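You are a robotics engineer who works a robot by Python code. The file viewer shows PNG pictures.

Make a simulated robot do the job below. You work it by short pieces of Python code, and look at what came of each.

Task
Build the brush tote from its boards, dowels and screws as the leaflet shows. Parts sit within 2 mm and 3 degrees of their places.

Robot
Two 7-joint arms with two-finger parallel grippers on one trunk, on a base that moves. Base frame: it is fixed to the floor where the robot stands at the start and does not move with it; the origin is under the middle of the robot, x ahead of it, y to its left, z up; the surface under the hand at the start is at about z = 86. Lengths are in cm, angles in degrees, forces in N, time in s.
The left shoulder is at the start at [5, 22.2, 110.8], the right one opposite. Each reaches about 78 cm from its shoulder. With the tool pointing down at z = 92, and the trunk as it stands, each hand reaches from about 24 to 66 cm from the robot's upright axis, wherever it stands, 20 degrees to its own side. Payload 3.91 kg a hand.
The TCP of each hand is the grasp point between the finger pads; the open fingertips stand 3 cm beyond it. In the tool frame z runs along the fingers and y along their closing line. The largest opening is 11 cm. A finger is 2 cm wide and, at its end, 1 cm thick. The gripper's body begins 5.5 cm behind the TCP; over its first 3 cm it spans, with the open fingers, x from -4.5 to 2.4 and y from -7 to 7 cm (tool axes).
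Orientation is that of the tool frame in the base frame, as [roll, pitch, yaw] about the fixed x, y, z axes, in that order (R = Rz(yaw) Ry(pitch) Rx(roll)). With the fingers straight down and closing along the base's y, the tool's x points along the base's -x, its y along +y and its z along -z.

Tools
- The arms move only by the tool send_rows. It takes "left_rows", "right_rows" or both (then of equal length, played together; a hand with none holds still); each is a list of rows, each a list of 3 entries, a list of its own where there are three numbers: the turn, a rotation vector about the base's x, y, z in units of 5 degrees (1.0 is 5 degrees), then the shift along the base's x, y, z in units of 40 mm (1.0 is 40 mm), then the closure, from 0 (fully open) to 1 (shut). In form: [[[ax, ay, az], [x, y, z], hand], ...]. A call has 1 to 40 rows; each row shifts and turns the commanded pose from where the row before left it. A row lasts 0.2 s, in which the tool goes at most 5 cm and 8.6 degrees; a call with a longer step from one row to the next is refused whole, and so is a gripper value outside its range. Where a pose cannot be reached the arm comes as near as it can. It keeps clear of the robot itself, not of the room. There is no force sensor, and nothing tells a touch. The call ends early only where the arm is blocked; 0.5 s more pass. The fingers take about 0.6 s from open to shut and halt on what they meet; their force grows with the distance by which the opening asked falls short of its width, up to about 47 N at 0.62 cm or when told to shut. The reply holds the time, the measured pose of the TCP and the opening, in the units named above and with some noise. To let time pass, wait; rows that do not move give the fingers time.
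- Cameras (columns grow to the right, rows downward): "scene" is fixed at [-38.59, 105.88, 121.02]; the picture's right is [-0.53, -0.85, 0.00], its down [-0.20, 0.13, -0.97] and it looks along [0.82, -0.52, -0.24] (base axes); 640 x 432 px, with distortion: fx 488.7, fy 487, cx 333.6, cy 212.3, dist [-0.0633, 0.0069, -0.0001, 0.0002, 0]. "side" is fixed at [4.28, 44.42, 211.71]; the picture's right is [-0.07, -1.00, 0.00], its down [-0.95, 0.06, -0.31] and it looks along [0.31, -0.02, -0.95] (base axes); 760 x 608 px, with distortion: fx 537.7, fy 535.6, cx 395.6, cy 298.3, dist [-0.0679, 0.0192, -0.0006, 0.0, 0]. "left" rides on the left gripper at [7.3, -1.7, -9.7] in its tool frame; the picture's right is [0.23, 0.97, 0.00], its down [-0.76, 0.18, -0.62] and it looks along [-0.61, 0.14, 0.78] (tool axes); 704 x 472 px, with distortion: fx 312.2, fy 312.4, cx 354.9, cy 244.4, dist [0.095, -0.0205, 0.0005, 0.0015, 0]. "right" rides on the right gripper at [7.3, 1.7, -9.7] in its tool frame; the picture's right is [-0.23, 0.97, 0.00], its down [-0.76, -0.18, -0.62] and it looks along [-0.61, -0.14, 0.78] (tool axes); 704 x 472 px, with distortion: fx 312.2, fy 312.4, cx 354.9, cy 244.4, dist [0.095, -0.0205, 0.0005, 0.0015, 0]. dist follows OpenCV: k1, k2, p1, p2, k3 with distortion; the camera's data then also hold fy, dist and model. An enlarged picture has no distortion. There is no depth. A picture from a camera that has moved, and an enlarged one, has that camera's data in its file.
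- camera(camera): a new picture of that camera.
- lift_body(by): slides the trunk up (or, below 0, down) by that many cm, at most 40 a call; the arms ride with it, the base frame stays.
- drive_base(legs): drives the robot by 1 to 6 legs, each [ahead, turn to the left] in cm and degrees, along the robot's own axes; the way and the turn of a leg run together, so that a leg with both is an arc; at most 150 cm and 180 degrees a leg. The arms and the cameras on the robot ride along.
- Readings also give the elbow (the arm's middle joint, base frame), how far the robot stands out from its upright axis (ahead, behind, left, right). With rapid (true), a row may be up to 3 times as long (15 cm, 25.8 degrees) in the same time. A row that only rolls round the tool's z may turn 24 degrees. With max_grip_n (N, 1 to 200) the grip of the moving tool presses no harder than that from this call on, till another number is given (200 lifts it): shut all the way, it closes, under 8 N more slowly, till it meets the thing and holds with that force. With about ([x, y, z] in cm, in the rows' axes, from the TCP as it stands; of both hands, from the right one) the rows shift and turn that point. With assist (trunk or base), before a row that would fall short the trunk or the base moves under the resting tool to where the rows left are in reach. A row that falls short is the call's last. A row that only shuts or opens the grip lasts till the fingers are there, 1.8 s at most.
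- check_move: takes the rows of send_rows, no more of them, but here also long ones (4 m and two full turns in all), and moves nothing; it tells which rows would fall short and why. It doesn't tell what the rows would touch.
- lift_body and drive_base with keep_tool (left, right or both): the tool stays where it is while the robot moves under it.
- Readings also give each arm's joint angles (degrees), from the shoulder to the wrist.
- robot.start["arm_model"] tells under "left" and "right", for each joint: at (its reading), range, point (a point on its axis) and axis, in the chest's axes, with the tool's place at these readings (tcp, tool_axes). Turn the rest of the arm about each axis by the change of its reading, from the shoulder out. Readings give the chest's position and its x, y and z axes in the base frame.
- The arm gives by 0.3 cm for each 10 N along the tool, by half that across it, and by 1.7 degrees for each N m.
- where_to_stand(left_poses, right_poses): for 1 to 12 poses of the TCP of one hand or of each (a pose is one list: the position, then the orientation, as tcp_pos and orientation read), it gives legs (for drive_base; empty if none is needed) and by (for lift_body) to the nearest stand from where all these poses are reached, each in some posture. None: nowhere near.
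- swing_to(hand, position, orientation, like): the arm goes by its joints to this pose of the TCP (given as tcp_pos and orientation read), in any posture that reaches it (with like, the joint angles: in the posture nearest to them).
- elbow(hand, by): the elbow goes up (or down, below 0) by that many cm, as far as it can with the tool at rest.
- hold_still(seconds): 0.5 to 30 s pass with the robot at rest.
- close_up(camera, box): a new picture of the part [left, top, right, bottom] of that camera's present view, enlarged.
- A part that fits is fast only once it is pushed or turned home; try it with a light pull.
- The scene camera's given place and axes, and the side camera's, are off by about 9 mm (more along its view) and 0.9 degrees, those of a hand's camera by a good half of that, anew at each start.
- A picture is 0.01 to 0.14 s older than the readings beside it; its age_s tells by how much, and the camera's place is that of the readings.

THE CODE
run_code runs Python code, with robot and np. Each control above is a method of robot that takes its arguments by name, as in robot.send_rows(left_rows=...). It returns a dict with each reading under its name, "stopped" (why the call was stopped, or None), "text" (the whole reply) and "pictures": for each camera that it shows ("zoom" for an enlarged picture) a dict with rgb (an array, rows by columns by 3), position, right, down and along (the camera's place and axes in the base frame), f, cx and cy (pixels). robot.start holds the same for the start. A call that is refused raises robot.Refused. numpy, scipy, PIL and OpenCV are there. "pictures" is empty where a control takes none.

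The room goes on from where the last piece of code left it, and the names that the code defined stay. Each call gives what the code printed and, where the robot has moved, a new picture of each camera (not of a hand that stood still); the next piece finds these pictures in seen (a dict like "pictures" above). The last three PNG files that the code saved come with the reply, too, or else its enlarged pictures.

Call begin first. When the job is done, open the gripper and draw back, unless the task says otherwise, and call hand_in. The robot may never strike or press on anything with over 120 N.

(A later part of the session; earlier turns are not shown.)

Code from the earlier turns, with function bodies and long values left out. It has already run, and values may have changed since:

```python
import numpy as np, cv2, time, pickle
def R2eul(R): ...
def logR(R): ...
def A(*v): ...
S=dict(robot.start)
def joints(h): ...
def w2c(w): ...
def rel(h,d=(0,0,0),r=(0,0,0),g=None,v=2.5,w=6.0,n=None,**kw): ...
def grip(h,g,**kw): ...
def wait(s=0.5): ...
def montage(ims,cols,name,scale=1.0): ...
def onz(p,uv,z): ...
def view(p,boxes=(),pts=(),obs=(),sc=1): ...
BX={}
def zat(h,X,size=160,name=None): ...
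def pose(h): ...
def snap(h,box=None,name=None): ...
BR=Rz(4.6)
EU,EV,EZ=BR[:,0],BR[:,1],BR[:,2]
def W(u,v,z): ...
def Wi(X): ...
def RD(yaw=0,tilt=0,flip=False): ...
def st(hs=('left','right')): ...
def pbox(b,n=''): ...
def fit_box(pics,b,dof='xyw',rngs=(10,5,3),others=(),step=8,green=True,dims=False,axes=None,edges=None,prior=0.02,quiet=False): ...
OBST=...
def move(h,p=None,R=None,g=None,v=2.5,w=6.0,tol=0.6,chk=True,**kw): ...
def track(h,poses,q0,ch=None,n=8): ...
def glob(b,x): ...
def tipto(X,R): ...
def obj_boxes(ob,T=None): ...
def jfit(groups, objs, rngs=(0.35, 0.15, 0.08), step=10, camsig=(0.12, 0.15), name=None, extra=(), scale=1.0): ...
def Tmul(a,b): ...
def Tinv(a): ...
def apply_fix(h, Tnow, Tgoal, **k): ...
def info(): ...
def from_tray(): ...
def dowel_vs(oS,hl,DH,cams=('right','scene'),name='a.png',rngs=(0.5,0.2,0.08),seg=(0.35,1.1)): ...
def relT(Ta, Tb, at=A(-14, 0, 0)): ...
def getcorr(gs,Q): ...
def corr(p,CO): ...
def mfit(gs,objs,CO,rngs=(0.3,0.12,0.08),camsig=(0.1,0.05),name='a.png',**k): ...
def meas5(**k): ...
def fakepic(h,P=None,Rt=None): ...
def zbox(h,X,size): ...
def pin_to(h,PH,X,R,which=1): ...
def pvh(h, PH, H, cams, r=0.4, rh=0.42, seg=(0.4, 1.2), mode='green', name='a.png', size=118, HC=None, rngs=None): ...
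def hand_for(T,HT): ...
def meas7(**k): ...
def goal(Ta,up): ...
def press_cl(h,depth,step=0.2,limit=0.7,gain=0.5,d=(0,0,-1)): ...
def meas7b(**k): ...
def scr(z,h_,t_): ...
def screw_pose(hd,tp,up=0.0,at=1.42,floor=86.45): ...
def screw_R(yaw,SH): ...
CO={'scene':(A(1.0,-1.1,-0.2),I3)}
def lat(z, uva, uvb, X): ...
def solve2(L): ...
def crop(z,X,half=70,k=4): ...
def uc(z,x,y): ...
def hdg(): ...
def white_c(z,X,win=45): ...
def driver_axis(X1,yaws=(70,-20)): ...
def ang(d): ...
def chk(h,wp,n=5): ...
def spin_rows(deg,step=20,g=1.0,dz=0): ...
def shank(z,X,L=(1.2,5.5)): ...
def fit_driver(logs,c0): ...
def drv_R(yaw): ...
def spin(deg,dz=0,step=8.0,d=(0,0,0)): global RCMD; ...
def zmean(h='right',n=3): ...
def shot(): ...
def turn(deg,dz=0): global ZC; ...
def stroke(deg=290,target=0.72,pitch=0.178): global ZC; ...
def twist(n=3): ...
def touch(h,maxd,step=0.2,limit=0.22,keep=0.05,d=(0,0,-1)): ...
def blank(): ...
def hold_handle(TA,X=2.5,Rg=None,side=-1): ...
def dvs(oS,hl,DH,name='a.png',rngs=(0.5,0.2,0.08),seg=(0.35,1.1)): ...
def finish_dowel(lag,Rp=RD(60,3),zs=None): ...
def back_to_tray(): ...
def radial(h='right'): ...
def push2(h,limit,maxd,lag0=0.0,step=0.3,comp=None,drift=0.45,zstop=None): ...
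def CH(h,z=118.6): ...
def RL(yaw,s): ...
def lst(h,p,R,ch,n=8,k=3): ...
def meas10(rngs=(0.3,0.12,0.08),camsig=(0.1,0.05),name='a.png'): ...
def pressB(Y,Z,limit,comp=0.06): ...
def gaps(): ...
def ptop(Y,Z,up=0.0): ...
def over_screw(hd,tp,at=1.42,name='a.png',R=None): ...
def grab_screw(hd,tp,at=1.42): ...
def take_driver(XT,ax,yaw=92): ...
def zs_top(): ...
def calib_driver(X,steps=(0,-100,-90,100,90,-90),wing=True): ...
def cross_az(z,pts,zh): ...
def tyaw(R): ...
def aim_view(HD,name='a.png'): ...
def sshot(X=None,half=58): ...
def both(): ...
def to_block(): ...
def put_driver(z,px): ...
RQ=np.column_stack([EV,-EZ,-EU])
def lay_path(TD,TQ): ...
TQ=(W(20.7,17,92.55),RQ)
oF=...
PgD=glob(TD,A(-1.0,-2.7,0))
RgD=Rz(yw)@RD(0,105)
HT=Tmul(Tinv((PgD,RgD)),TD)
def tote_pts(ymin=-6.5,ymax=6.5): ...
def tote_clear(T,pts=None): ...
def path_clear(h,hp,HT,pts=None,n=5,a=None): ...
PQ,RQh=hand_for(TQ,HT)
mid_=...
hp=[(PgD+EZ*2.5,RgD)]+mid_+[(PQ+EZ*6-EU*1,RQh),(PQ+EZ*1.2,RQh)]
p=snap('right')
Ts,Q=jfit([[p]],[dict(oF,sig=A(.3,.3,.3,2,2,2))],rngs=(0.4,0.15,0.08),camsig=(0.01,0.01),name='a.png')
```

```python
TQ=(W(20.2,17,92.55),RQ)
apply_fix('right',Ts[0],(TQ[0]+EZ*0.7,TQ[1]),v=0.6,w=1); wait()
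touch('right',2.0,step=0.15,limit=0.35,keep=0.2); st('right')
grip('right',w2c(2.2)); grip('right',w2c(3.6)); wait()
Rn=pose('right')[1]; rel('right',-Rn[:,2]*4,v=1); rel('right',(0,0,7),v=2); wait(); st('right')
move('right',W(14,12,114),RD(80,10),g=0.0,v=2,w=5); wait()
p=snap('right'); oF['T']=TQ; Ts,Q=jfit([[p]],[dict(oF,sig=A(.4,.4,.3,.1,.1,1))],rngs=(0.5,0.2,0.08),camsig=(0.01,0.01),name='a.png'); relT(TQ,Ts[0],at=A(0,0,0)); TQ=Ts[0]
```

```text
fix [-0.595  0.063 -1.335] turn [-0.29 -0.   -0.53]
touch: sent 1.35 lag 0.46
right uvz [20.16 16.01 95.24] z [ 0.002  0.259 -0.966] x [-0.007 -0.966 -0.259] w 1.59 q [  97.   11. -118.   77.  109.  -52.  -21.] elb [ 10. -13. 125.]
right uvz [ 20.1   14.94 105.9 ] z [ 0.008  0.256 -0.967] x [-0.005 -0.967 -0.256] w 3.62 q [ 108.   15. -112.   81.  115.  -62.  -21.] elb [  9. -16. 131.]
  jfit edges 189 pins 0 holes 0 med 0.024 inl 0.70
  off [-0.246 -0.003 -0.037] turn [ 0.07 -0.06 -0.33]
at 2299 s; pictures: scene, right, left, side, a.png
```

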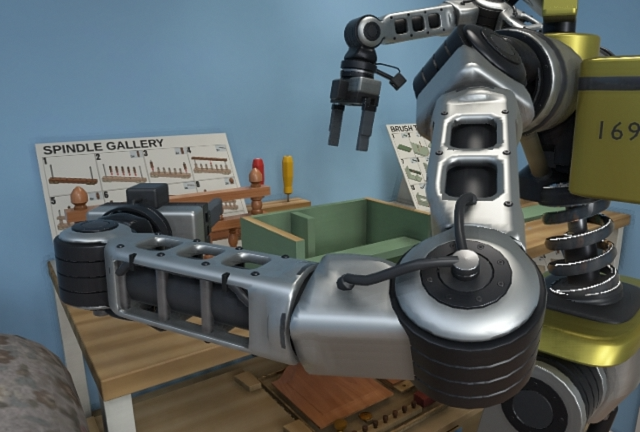

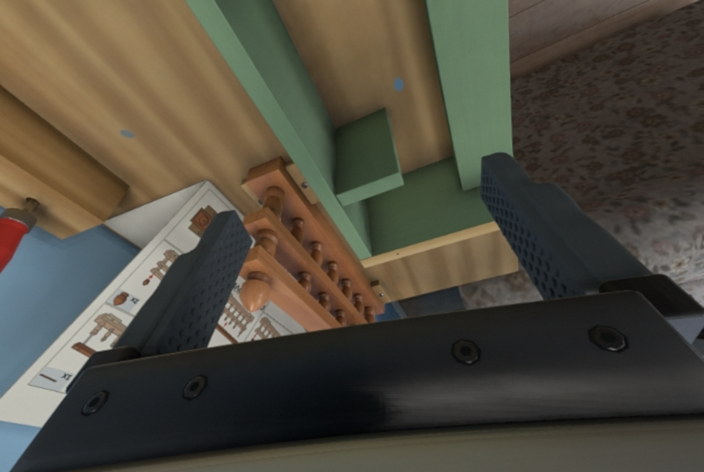

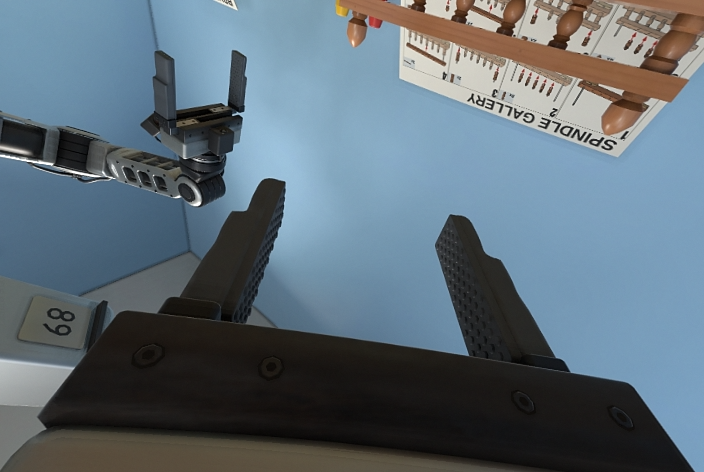

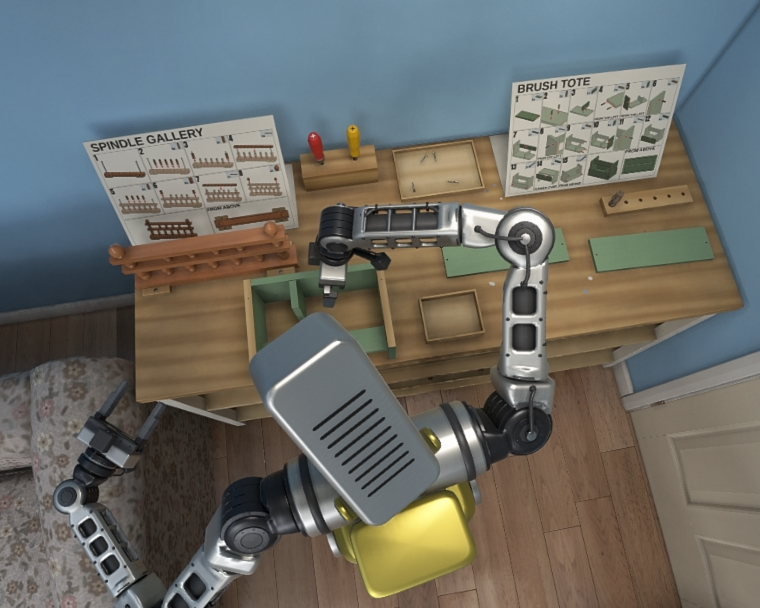

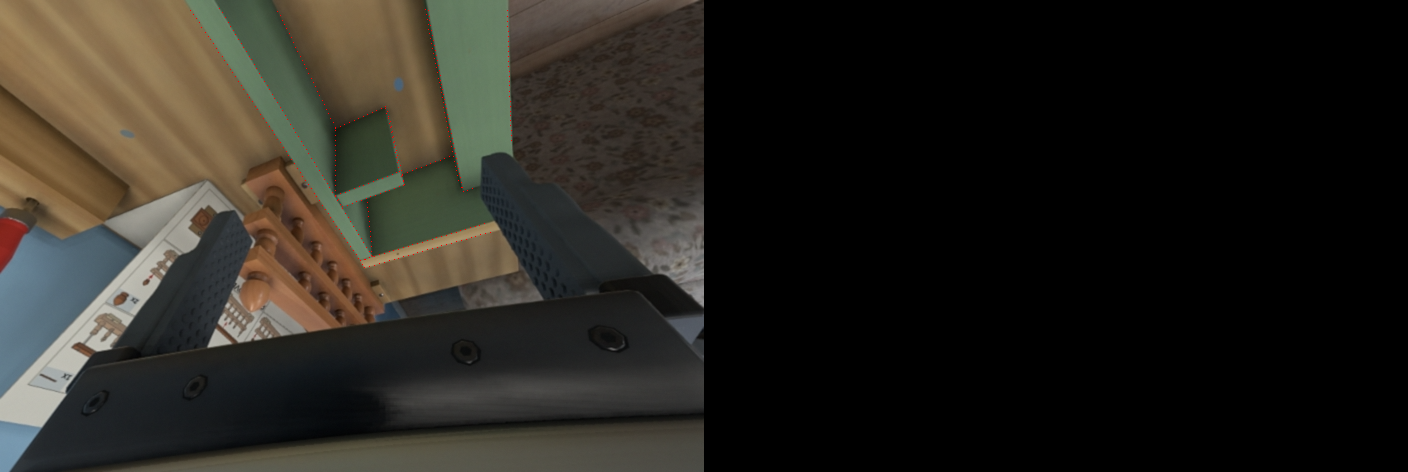

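```python
OBST['asm']=(0.5,21,1.2,32.8,86,99.3)
ZP=[]; ims=[]
for sx in (1,-1):
    X=glob(TQ,A(14.8*sx,-6.5,2.5)); move('right',W(16,17+14.8*sx+1.5,110),RD(88,0),v=3,w=6); wait()
    z=zat('right',X,200); ZP.append(z); ims.append(view(z,obj_boxes(oF,TQ)))
montage(ims,2,'a.png'); st('right')
```

```text
Traceback (most recent call last):
  File "code300", line 4, in <module>
    X=glob(TQ,A(14.8*sx,-6.5,2.5)); move('right',W(16,17+14.8*sx+1.5,110),RD(88,0),v=3,w=6); wait()
                                    ~~~~^^^^^^^^^^^^^^^^^^^^^^^^^^^^^^^^^^^^^^^^^^^^^^^^^^^
Stop: not moved: right hand would fall short: row 8, 9 (row 8: joint 2 at its end (1 is at the shoulder); short by 2.2 cm and 1.0 degrees; no clear posture reaches the last pose from here; it does with the base 10.0 cm ahead and 0.0 to the left; it does with the tool turned by [30.0, 1.0, 0.0] degrees about the base axes; with assist the robot looks for a place from which the rows are in reach)
at 2299 s; pictures: scene, side
```

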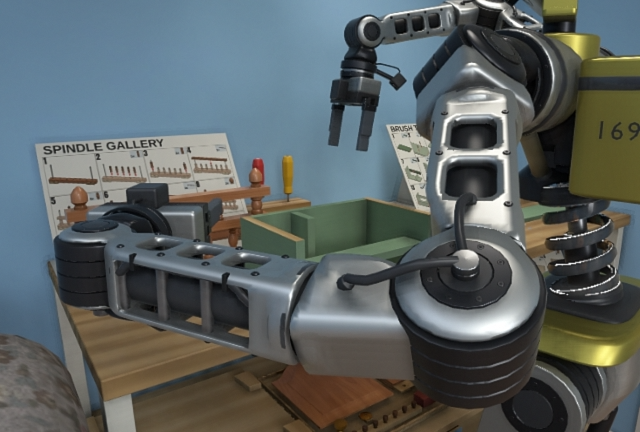

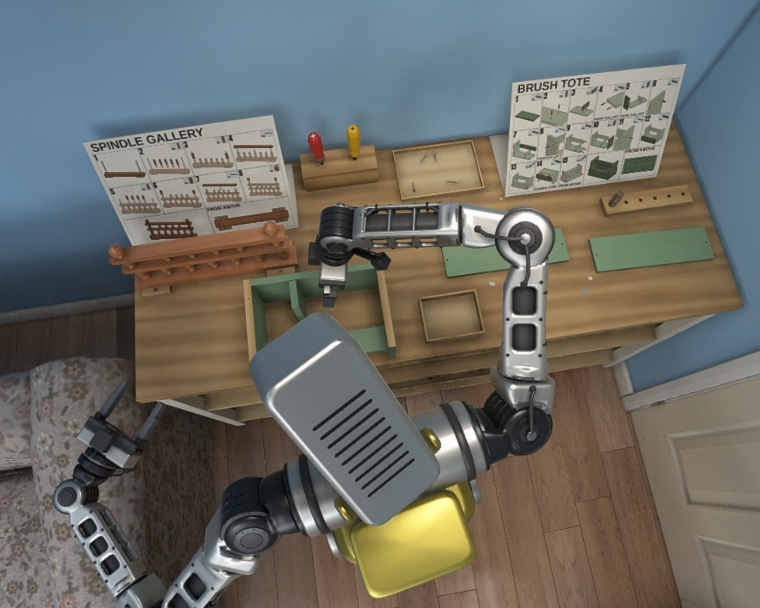

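```python
ZP=[]; ims=[]
for sx,P_,R_ in ((1,W(16,24,108),RD(88,12)),(-1,W(16,4,108),RD(88,0))):
    X=glob(TQ,A(14.8*sx,-6.5,2.5)); move('right',P_,R_,v=3,w=6); wait()
    z=zat('right',X,190); ZP.append(z); ims.append(view(z,obj_boxes(oF,TQ)))
montage(ims,2,'a.png'); st('right')
```

```text
right uvz [ 15.9    3.88 108.11] z [ 0.    -0.001 -1.   ] x [-0.035 -0.999  0.001] w 10.97 q [ 119.   27. -119.  100.  114.  -73.  -14.] elb [  6. -22. 135.]
at 2304 s; pictures: scene, right, side, a.png
```

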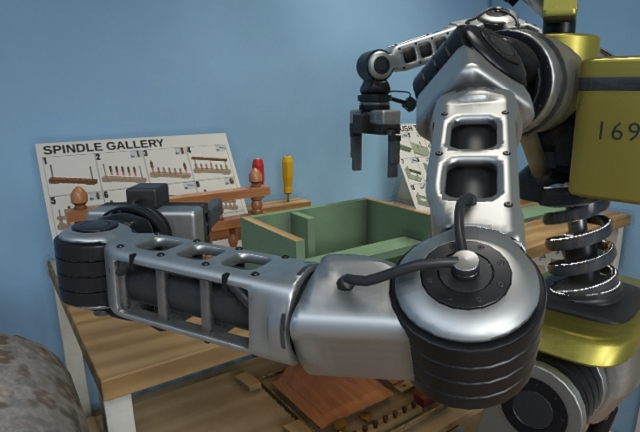

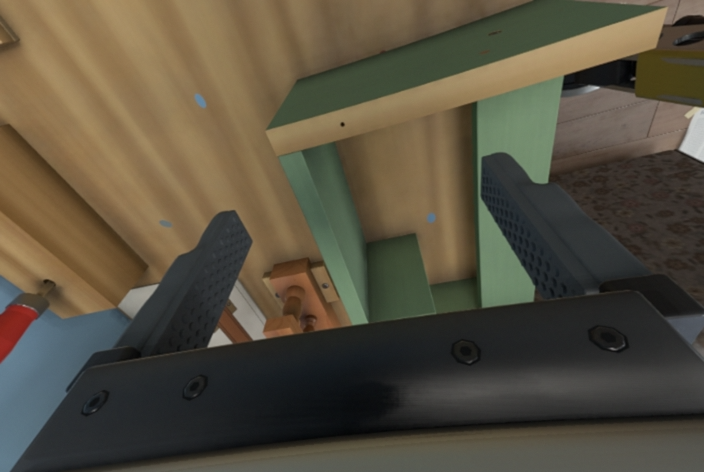

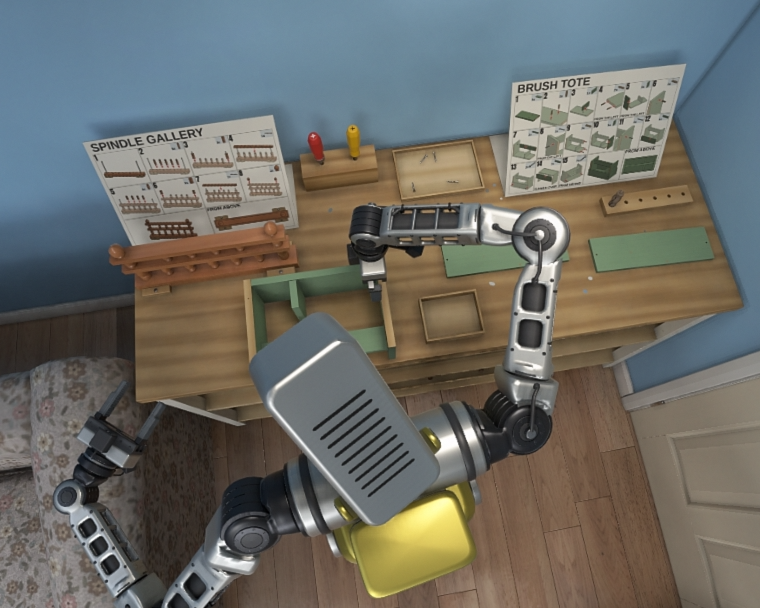

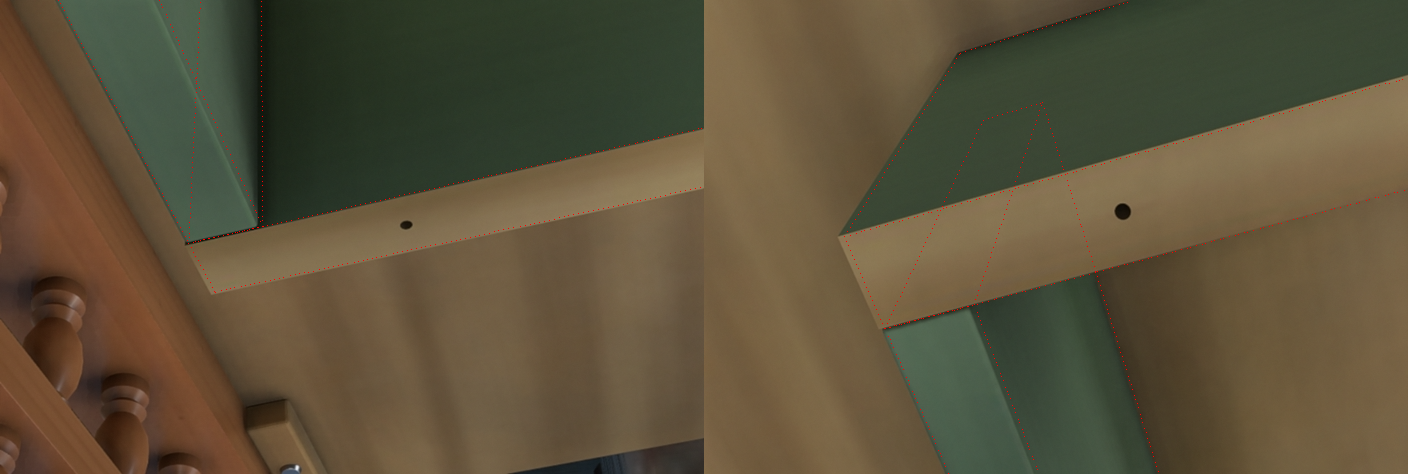

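```python
zt=glob(TQ,A(0,-6.5,0))[2]
for z,pts in ((ZP[0],[(406,225),(186,245),(211,294)]),(ZP[1],[(1123-704,211),(880-704,329),(839-704,236)])):
    L=[TQ[1].T@(x-TQ[0]) for x in onz(z,pts,zt)]; print(np.round(L,2), 'from corners',(L[0]-(L[1]+L[2])/2).round(3))
bs=BX['slat1']; wp=[(W(20,-14,106),RD(60,5)),(W(21,-29.8,104),RD(0,0))]
assert chk('right',wp)
for p_,R_ in wp: move('right',p_,R_,v=3.5,w=8)
wait(); p=snap('right'); b,_=fit_box([p],[bs[0]-EZ*0.1,bs[1],A(31.2,9,1.2)]); pbox(b)
ims=[view(p,[b])]; ZS=[]
for sg in(1,-1):
    move('right',W(22,-29.85+sg*14,100),RD(0,0),v=3); wait(); z=zat('right',b[0]+EV*14.8*sg+EZ*0.6,260); ZS.append(z); ims.append(view(z,[b]))
montage(ims,2,'a.png')
```

```text
[[14.87 -6.49  3.61]
 [14.07 -6.48 -0.88]
 [15.67 -6.48 -0.91]] from corners [ 0.006 -0.005  4.502]
[[-14.83  -6.52   3.64]
 [-14.01  -6.52  -0.88]
 [-15.63  -6.52  -0.87]] from corners [-0.011 -0.005  4.514]
every row is in reach
  fit n=165 med 0.39 px, inl 0.98
 c [ 23.17 -29.72  86.61] X [-0.009 -1.     0.   ] Y [ 1.    -0.009  0.   ] Z [0. 0. 1.] [31.2  9.   1.2]
at 2314 s; pictures: scene, right, side, a.png
```

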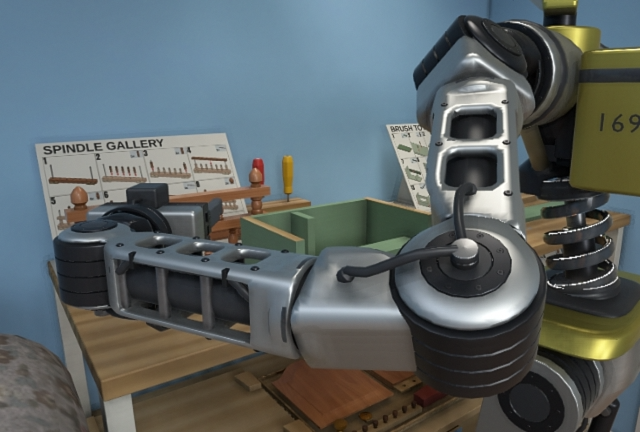

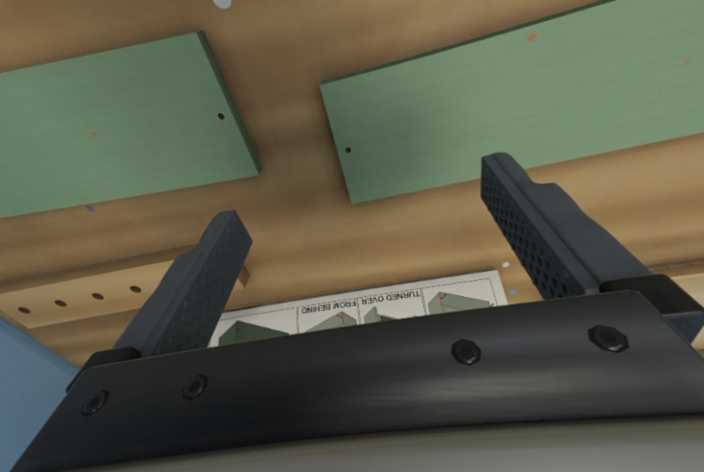

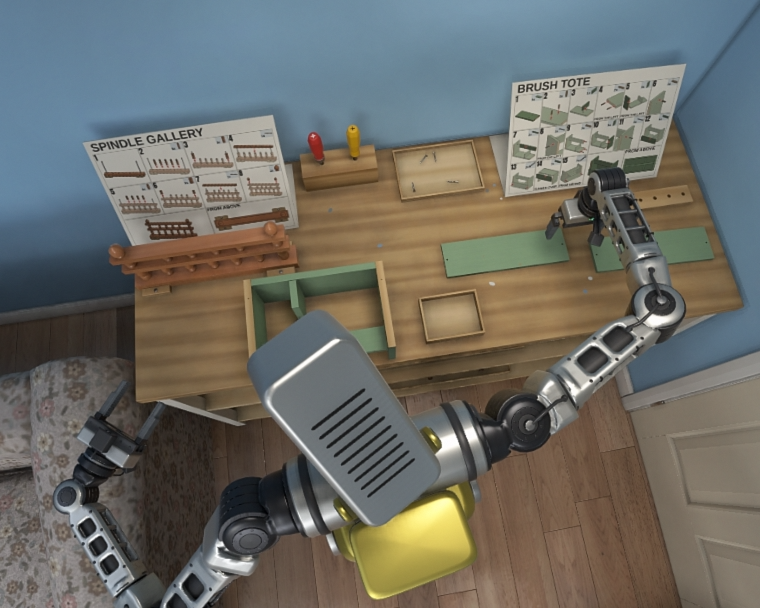

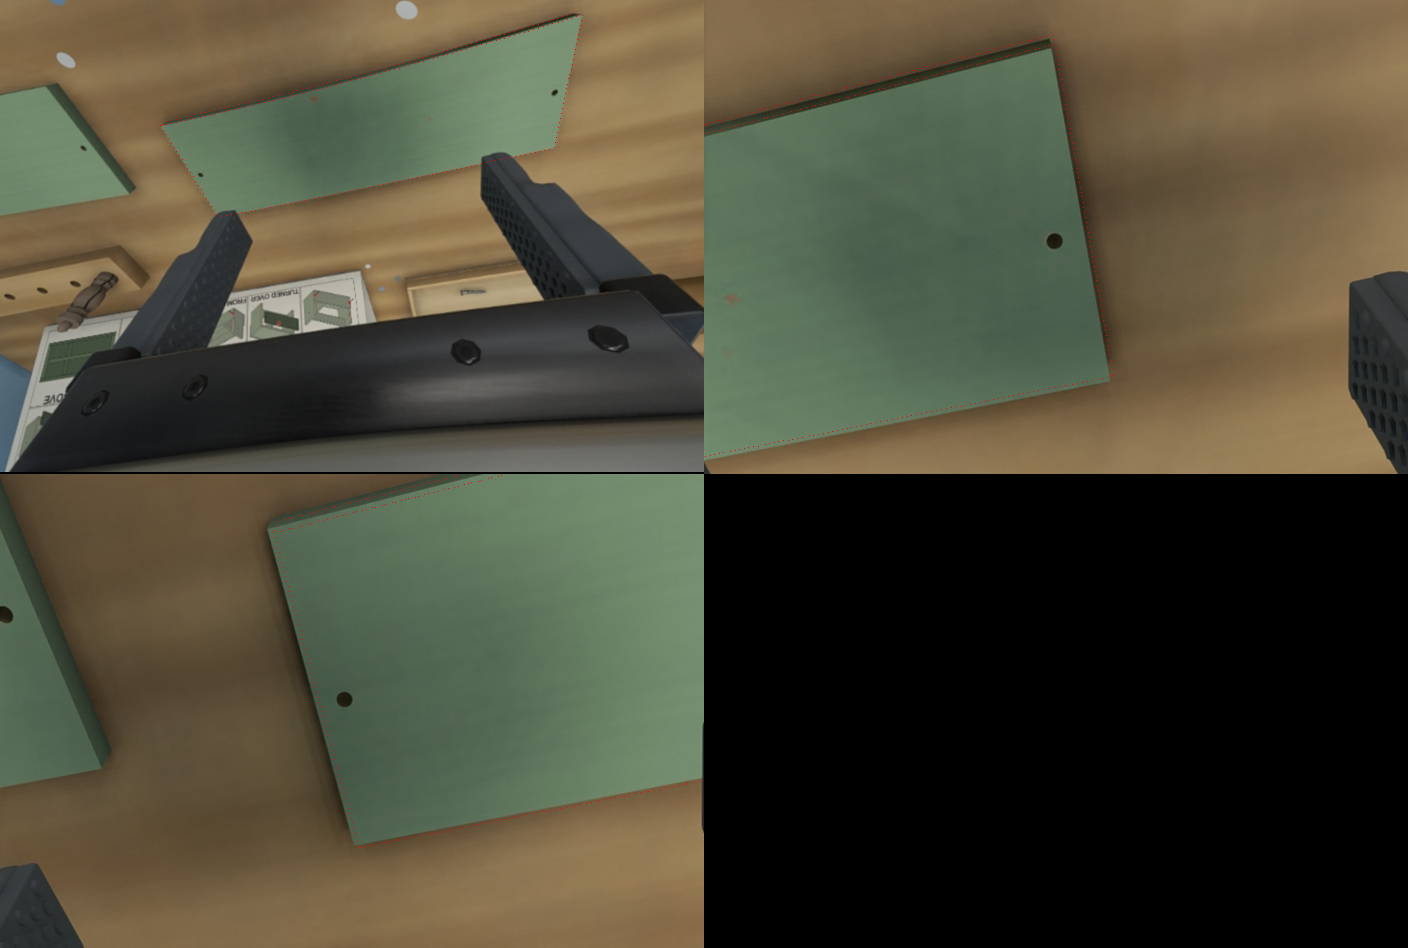

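```python
zt=b[0][2]+0.6
for z,pts in ((ZS[0],[(1054-704,241),(1051-704,48),(1109-704,381)]),(ZS[1],[(344,699-474),(268,528-474),(355,845-474)])):
    L=[b[1].T@(x-b[0]) for x in onz(z,pts,zt)]; print('from corners',(L[0]-(L[1]+L[2])/2).round(3),'width',np.linalg.norm(L[1]-L[2]).round(2))
BX['slat1']=b
yw=R2eul(b[1])[2]+90-4.6; Rg=RD(90+yw,0); Pg=tipto(b[0]-EV*3+A(0,0,-0.6+0.15),Rg); print(yw,Wi(Pg))
PH_r=W(13,10,119); RH_r=RD(90,90)
wp=[(Pg+EZ*7,Rg),(Pg,Rg),(Pg+EZ*20,Rg),(W(18,-10,119),RD(90,45)),(PH_r,RH_r)]
print(track('right',wp,joints('right'))); chk('right',wp,n=7)
PH_l=W(13,14.5,125); RH_l=RD(-90,90)
wl=[(W(8,38,122),RD(-70,90)),(PH_l+EV*8,RH_l),(PH_l,RH_l),(W(15,15,118),RD(-90,45)),(W(16.3,14,108),RD(-90,0)),(W(16.3,14,101),RD(-90,0))]
print(track('left',wl,joints('left'))); chk('left',wl,n=6)
```

```text
from corners [ 0.799 -0.008  0.   ] width 9.09
from corners [-0.764 -0.006  0.   ] width 9.02
-0.49784309467360366 [ 23.17  -32.716  89.156]
[(32, [86, 72, -100, 81, 91, -76, -70]), (40, [71, 68, -94, 75, 88, -68, -71]), (17, [93, 73, -85, 83, 90, -98, -70]), (17, [92, 72, -76, 103, 128, -75, -48]), (26, [53, 52, -54, 118, 132, -27, -56])]
every row is in reach
[(21, [23, 48, 8, 103, 132, -78, -53]), (32, [47, 24, -14, 95, 121, -83, -46]), (33, [47, 16, -20, 100, 112, -75, -41]), (26, [71, 24, -47, 93, 101, -89, -35]), (21, [93, 12, -87, 83, 93, -94, -29]), (23, [91, 12, -97, 83, 92, -83, -29])]
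every row is in reach
at 2314 s; pictures: scene, side
```

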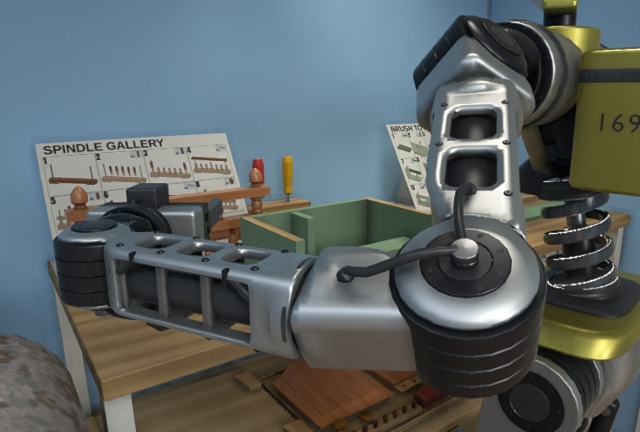

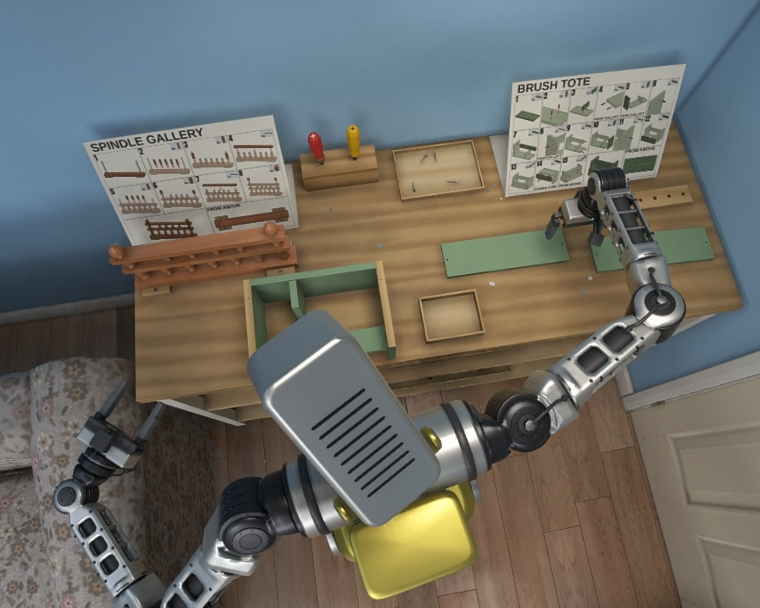

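```python
def pick_slat(b,off=-3.0,tilt=0):
    yw=R2eul(b[1])[2]+90-4.6; Rg=RD(90+yw,tilt); Pg=tipto(b[0]-b[1][:,0]*off+A(0,0,-0.6+0.15),Rg)
    move('right',Pg+EZ*9,Rg,g=0.0,v=3,w=8); move('right',Pg+EZ*3,Rg,v=2); wait()
    p=snap('right'); b2,_=fit_box([p],b,dof='xyw',rngs=(6,3),prior=0.3); e=(b2[0]-b[0])@Rg[:,1]; print('side',round(e,2)); assert abs(e)<0.5
    move('right',Pg+Rg[:,1]*e+EZ*0.3,Rg,v=1); wait(); touch('right',1.0,step=0.15,limit=0.2,keep=-0.08); zt=pose('right')[0][2]-3
    grip('right',w2c(9.6)); w=grip('right',1.0,max_grip_n=200); wait(); print('tips',round(zt,2),'width',S['right_grip_width'])
    P,R=pose('right'); c=b[0]+Rg[:,1]*((P-b[0])@Rg[:,1]); c[2]=zt-0.08+0.6
    HSL=Tmul(Tinv((P,R)),(c,b[1])); rel('right',(0,0,1.5),v=0.8); rel('right',(0,0,12),v=2.5); wait(); return HSL
HSL=pick_slat(b); print(HSL); st('right')
```

```text
fit n=48 med 0.24 px, inl 1.00
side 0.03
touch: sent 0.90 lag 0.33
tips 85.91 width 8.96
(array([-3.035, -0.008,  2.482]), array([[ 1.   ,  0.002,  0.003],
       [ 0.002, -1.   ,  0.001],
       [ 0.003, -0.001, -1.   ]]))
right uvz [ 23.13 -32.67 102.46] z [-0.001 -0.004 -1.   ] x [-0.007 -1.     0.004] w 8.96 q [ 100.   73. -107.   84.   94.  -84.  -69.] elb [ -4. -41. 125.]
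at 2329 s; pictures: scene, right, left, side, 3433_zoom.png, 3434_zoom.png, 3435_zoom.png
```

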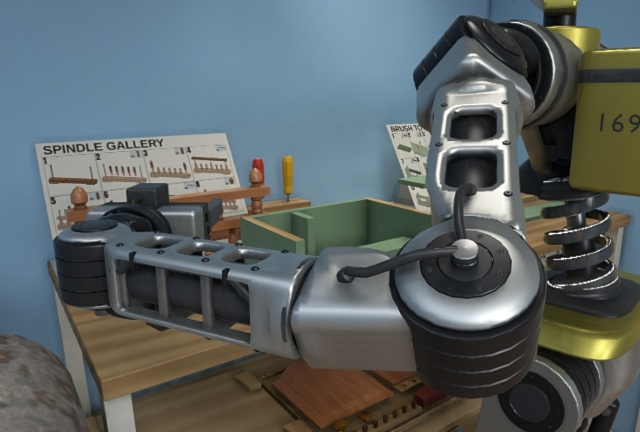

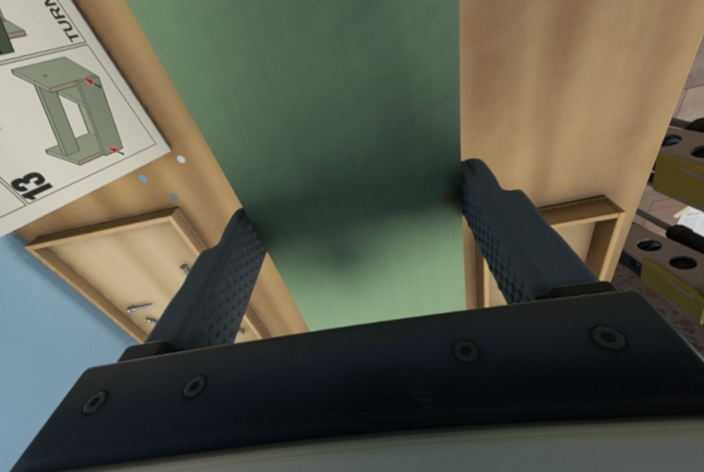

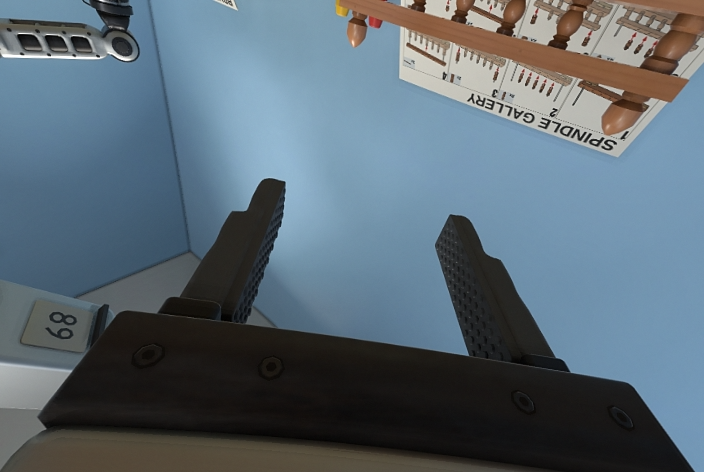

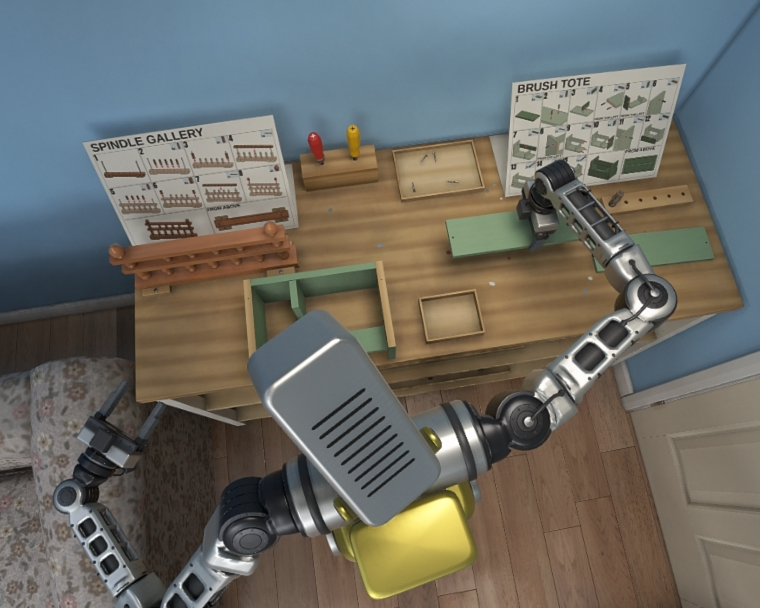

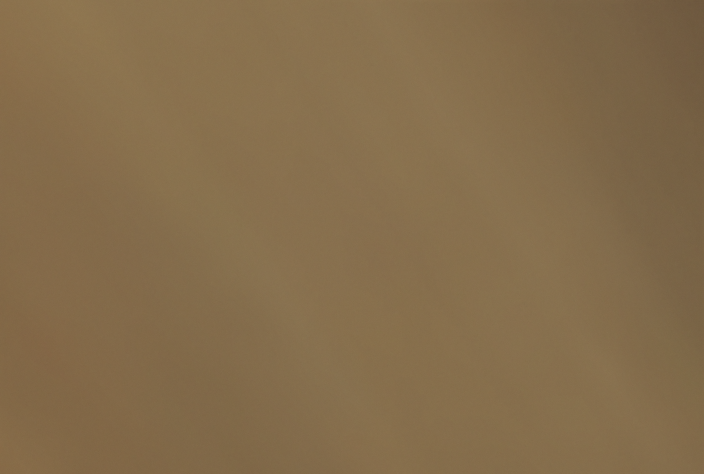

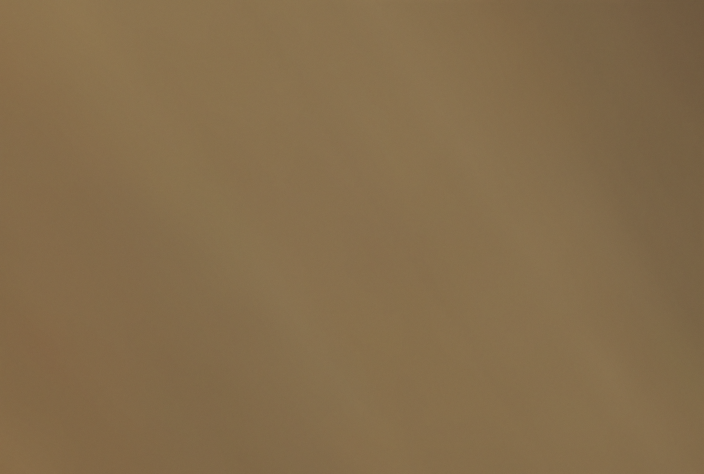

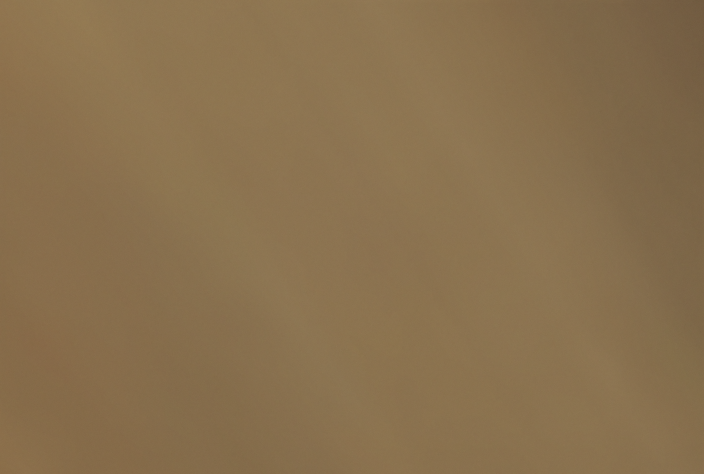

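```python
wp=[(W(23,-30,112),RD(90,10)),(W(18,-10,119),RD(90,45)),(PH_r,RH_r)]
assert chk('right',wp,n=7)
for p_,R_ in wp: move('right',p_,R_,v=3,w=6)
wl=[(W(8,40,120),RD(-70,90)),(PH_l+EV*11,RH_l)]
assert chk('left',wl,n=7)
for p_,R_ in wl: move('left',p_,R_,g=0.0,v=3,w=6)
wait(); st()
M_SL=(np.zeros(3),np.eye(3),(31.2,9,1.2)); oS=dict(T=Tmul(pose('right'),HSL),boxes=[M_SL],sig=A(.4,.4,.4,1.5,1.5,1.5))
p=snap('left'); Ts,Q=jfit([[p]],[oS],rngs=(0.6,0.3,0.12,0.08),camsig=(0.01,0.01)); relT(oS['T'],Ts[0],at=A(0,0,0))
montage([view(p,obj_boxes(oS,Ts[0])),view(zat('scene',glob(oS['T'],A(-14,0,0)),80))],2,'a.png')
```

```text
every row is in reach
every row is in reach
left uvz [ 13.11  25.66 124.94] z [ 0.    -1.    -0.008] x [-0.002  0.008 -1.   ] w 10.98 q [ 51.  36. -23.  92. 134. -79. -53.] elb [-10.  49. 109.]
right uvz [ 13.01  10.1  118.96] z [0.005 1.    0.006] x [ 0.005  0.006 -1.   ] w 8.96 q [ 63.  56. -66. 118. 147. -22. -68.] elb [  1. -35. 116.]
  jfit edges 59 pins 0 holes 0 med 0.003 inl 1.00
  off [ 0.169 -0.115  0.047] turn [ 0.19 -0.7  -0.06]
at 2340 s; pictures: scene, right, left, side, a.png
```

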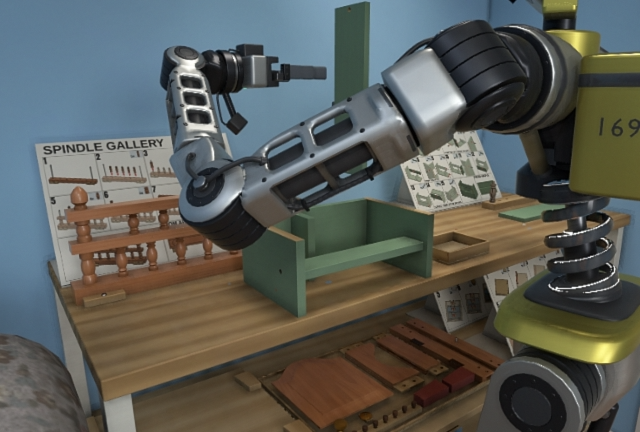

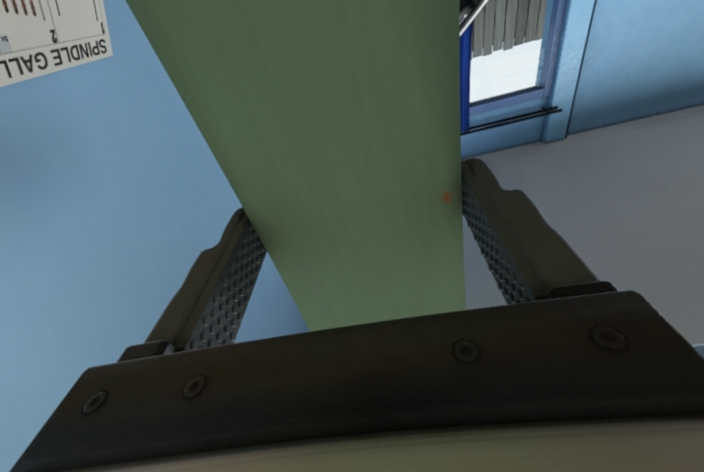

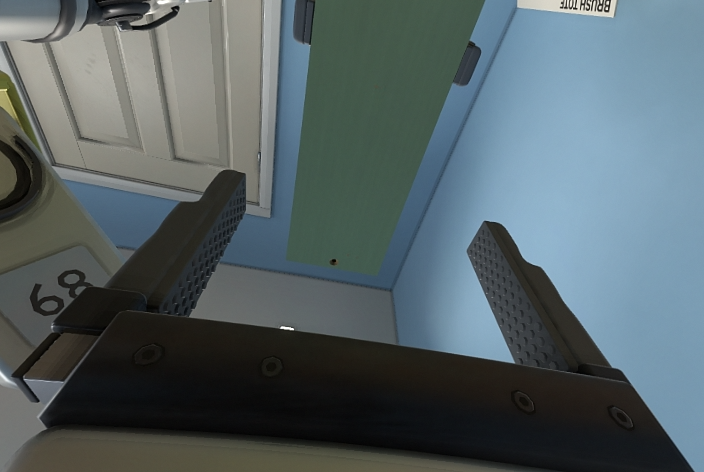

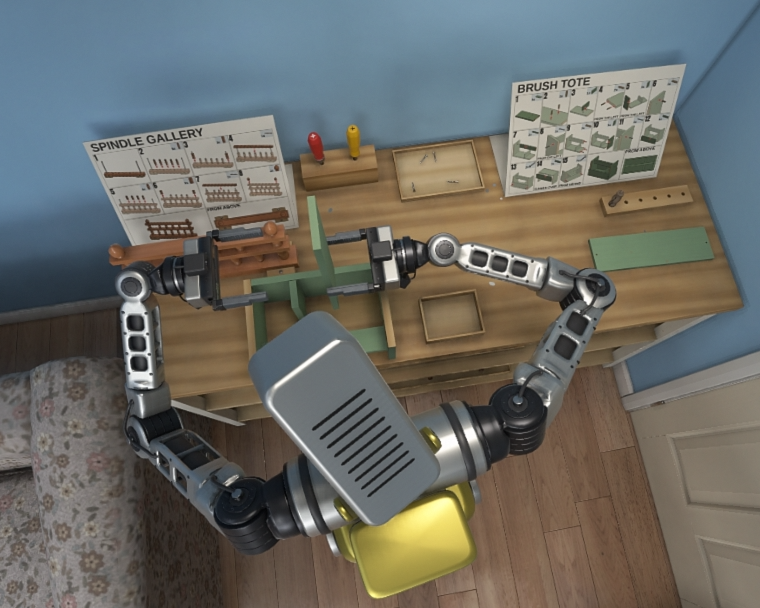

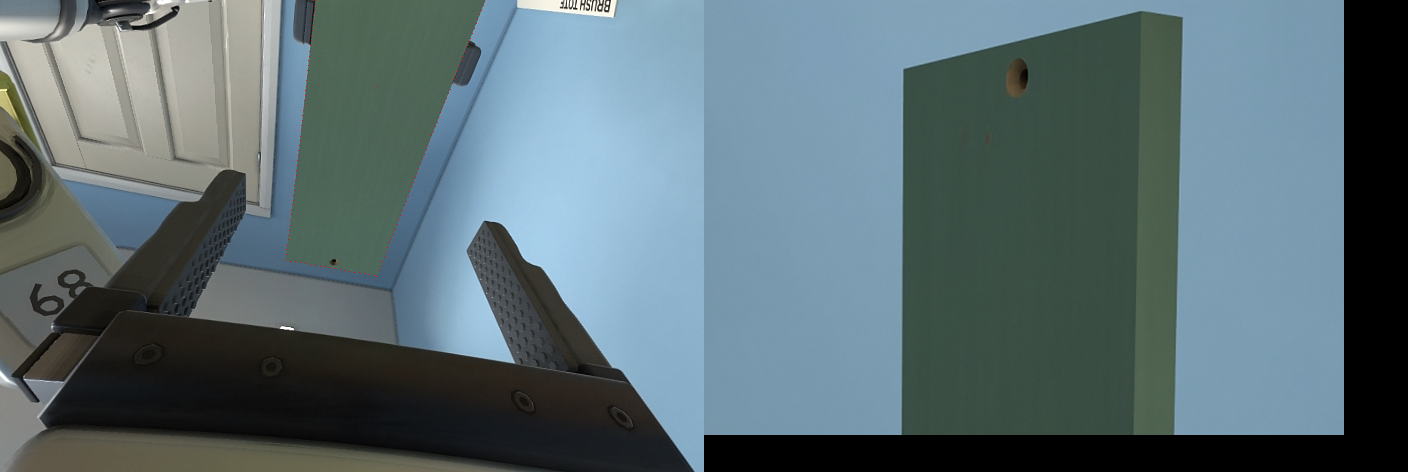

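```python
def left_takes(Tsl,off=-3.0):
    Rl=np.column_stack([Tsl[1][:,0],np.cross(Tsl[1][:,2],Tsl[1][:,0]),Tsl[1][:,2]])
    if Rl[:,2]@RH_l[:,2]<0: Rl=Rl@np.diag([1,-1,-1])
    print('turn',(BR.T@logR(Rl@RH_l.T)).round(2)); assert np.linalg.norm(logR(Rl@RH_l.T))<4
    Pl=glob(Tsl,A(off,0,0))-Rl[:,2]*1.1
    move('left',Pl-Rl[:,2]*4,Rl,v=2,w=3); wait()
    p=snap('left'); Ts,Q=jfit([[p]],[dict(oS,T=Tsl,sig=A(.3,.3,.1,.3,.3,.3))],rngs=(0.3,0.12,0.08),camsig=(0.01,0.01)); d,r=relT(Tsl,Ts[0],at=A(off,0,0))
    move('left',Pl+Rl[:,1]*(d@Rl[:,1]),Rl,v=1); wait()
    grip('left',w2c(9.6)); grip('left',1.0,max_grip_n=200); wait(); print('left width',S['left_grip_width']); assert 8.8<S['left_grip_width']<9.15
    HL=Tmul(Tinv(pose('left')),Tmul(pose('right'),HSL)); HL=(A(HL[0][0],0,HL[0][2]),HL[1])
    grip('right',w2c(9.6)); grip('right',0.0); wait(); rel('right',-pose('right')[1][:,2]*9,v=2); wait(); return HL
HSL_l=left_takes(Ts[0]); print(HSL_l); st(); blank()
```

```text
turn [ 0.71 -0.87 -0.37]
  jfit edges 53 pins 0 holes 0 med 0.002 inl 1.00
  off [-0.014  0.028  0.   ] turn [-0.01  0.04  0.  ]
left width 8.94
(array([2.899, 0.   , 1.074]), array([[ 1.   ,  0.015, -0.009],
       [-0.015,  1.   ,  0.005],
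       [ 0.009, -0.004,  1.   ]]))
left uvz [ 13.09  13.66 125.16] z [-0.008 -1.    -0.016] x [ 0.014  0.016 -1.   ] w 8.94 q [ 55.  26. -34.  99. 124. -64. -47.] elb [ -7.  45. 108.]
right uvz [ 13.04   1.07 118.9 ] z [0.004 1.    0.005] x [ 0.001  0.005 -1.   ] w 11.01 q [ 37.  65. -35. 120. 148. -39. -69.] elb [ -5. -39. 113.]
at 2350 s; pictures: scene, right, left, side, c.png
```

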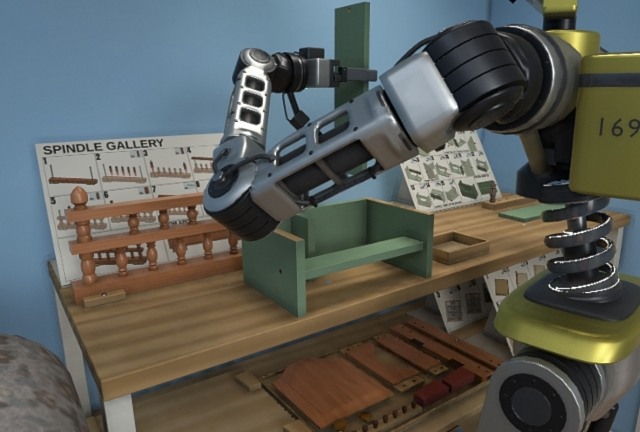

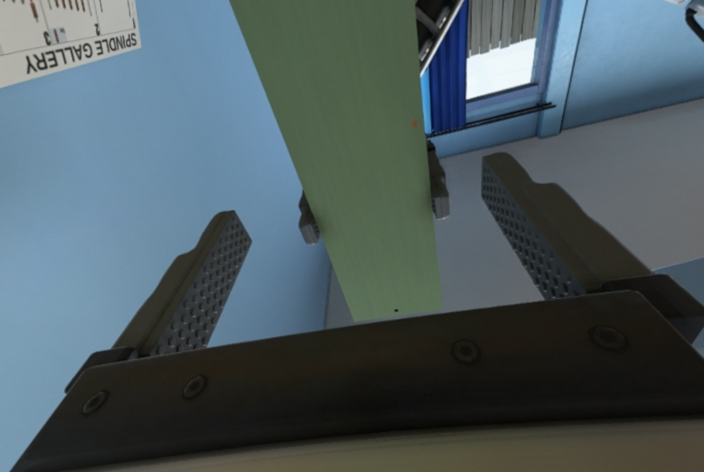

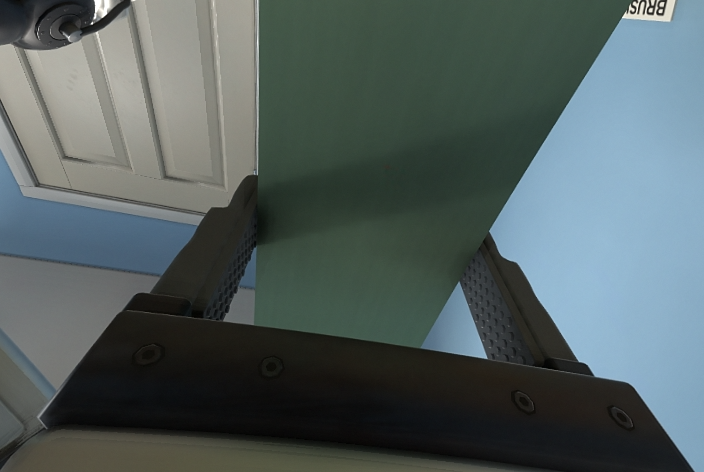

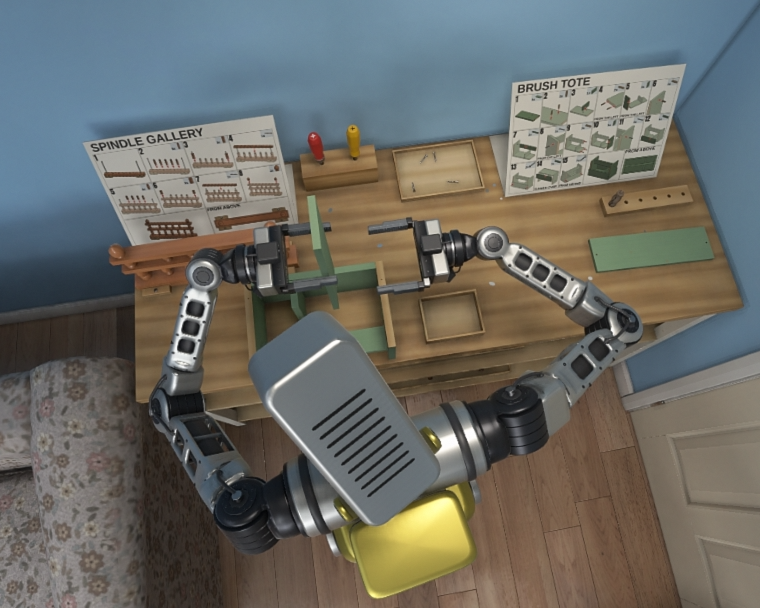

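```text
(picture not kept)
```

```python
PV=W(22,-8.5,111.5); RVW=RD(100,48)
assert chk('right',[(PV,RVW)],n=10); move('right',PV,RVW,v=2.5,w=6)
def slat_goal(T,side=-1,up=0.0):
    Zs=-EZ; c=glob(T,A(0,7.1*side,3.7))+EZ*up; x=T[1][:,0]*np.sign(T[1][:,0]@EV); z_=T[1][:,1]*np.sign(T[1][:,1]@Zs); return (c,np.column_stack([x,np.cross(z_,x),z_]))
TQl=(TQ[0]+EZ*0.2,TQ[1])
Pl,Rl=hand_for(slat_goal(TQl),HSL_l); print(Wi(Pl),BR.T@Rl)
wl=[(W(15,14,121),RD(-90,50)),(Pl+EZ*10,Rl),(Pl+EZ*2.2,Rl)]
assert chk('left',wl,n=8)
for p_,R_ in wl: move('left',p_,R_,v=2,w=5)
wait(); st()
oF['T']=TQ; oS['T']=Tmul(pose('left'),HSL_l); oS['T']=(oS['T'][0]-EZ*0.2,oS['T'][1])
Cw=glob(TQ,A(-10,-6.5,3)); zr=zat('right',Cw,330); zs=zat('scene',glob(TQ,A(9,-6.5,4)),130)
montage([view(zr,obj_boxes(oF)+obj_boxes(oS)),view(corr(zs,CO),obj_boxes(oF)+obj_boxes(oS))],2,'a.png')
```

```text
every row is in reach
[ 16.189  14.101 100.854] [[ 0.021  1.    -0.003]
 [ 1.    -0.021  0.01 ]
 [ 0.01  -0.003 -1.   ]]
every row is in reach
left uvz [ 16.08  14.02 103.06] z [-0.004  0.006 -1.   ] x [0.019 1.    0.006] w 8.94 q [ 84.  12. -84.  84.  84. -95. -30.] elb [  1.  38. 120.]
right uvz [ 21.93  -8.43 111.6 ] z [-0.131  0.73  -0.671] x [ 0.12  -0.66  -0.741] w 11.01 q [ 66.  59. -52.  88. 120. -84. -62.] elb [  0. -36. 117.]
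at 2360 s; pictures: scene, right, left, side, a.png
```

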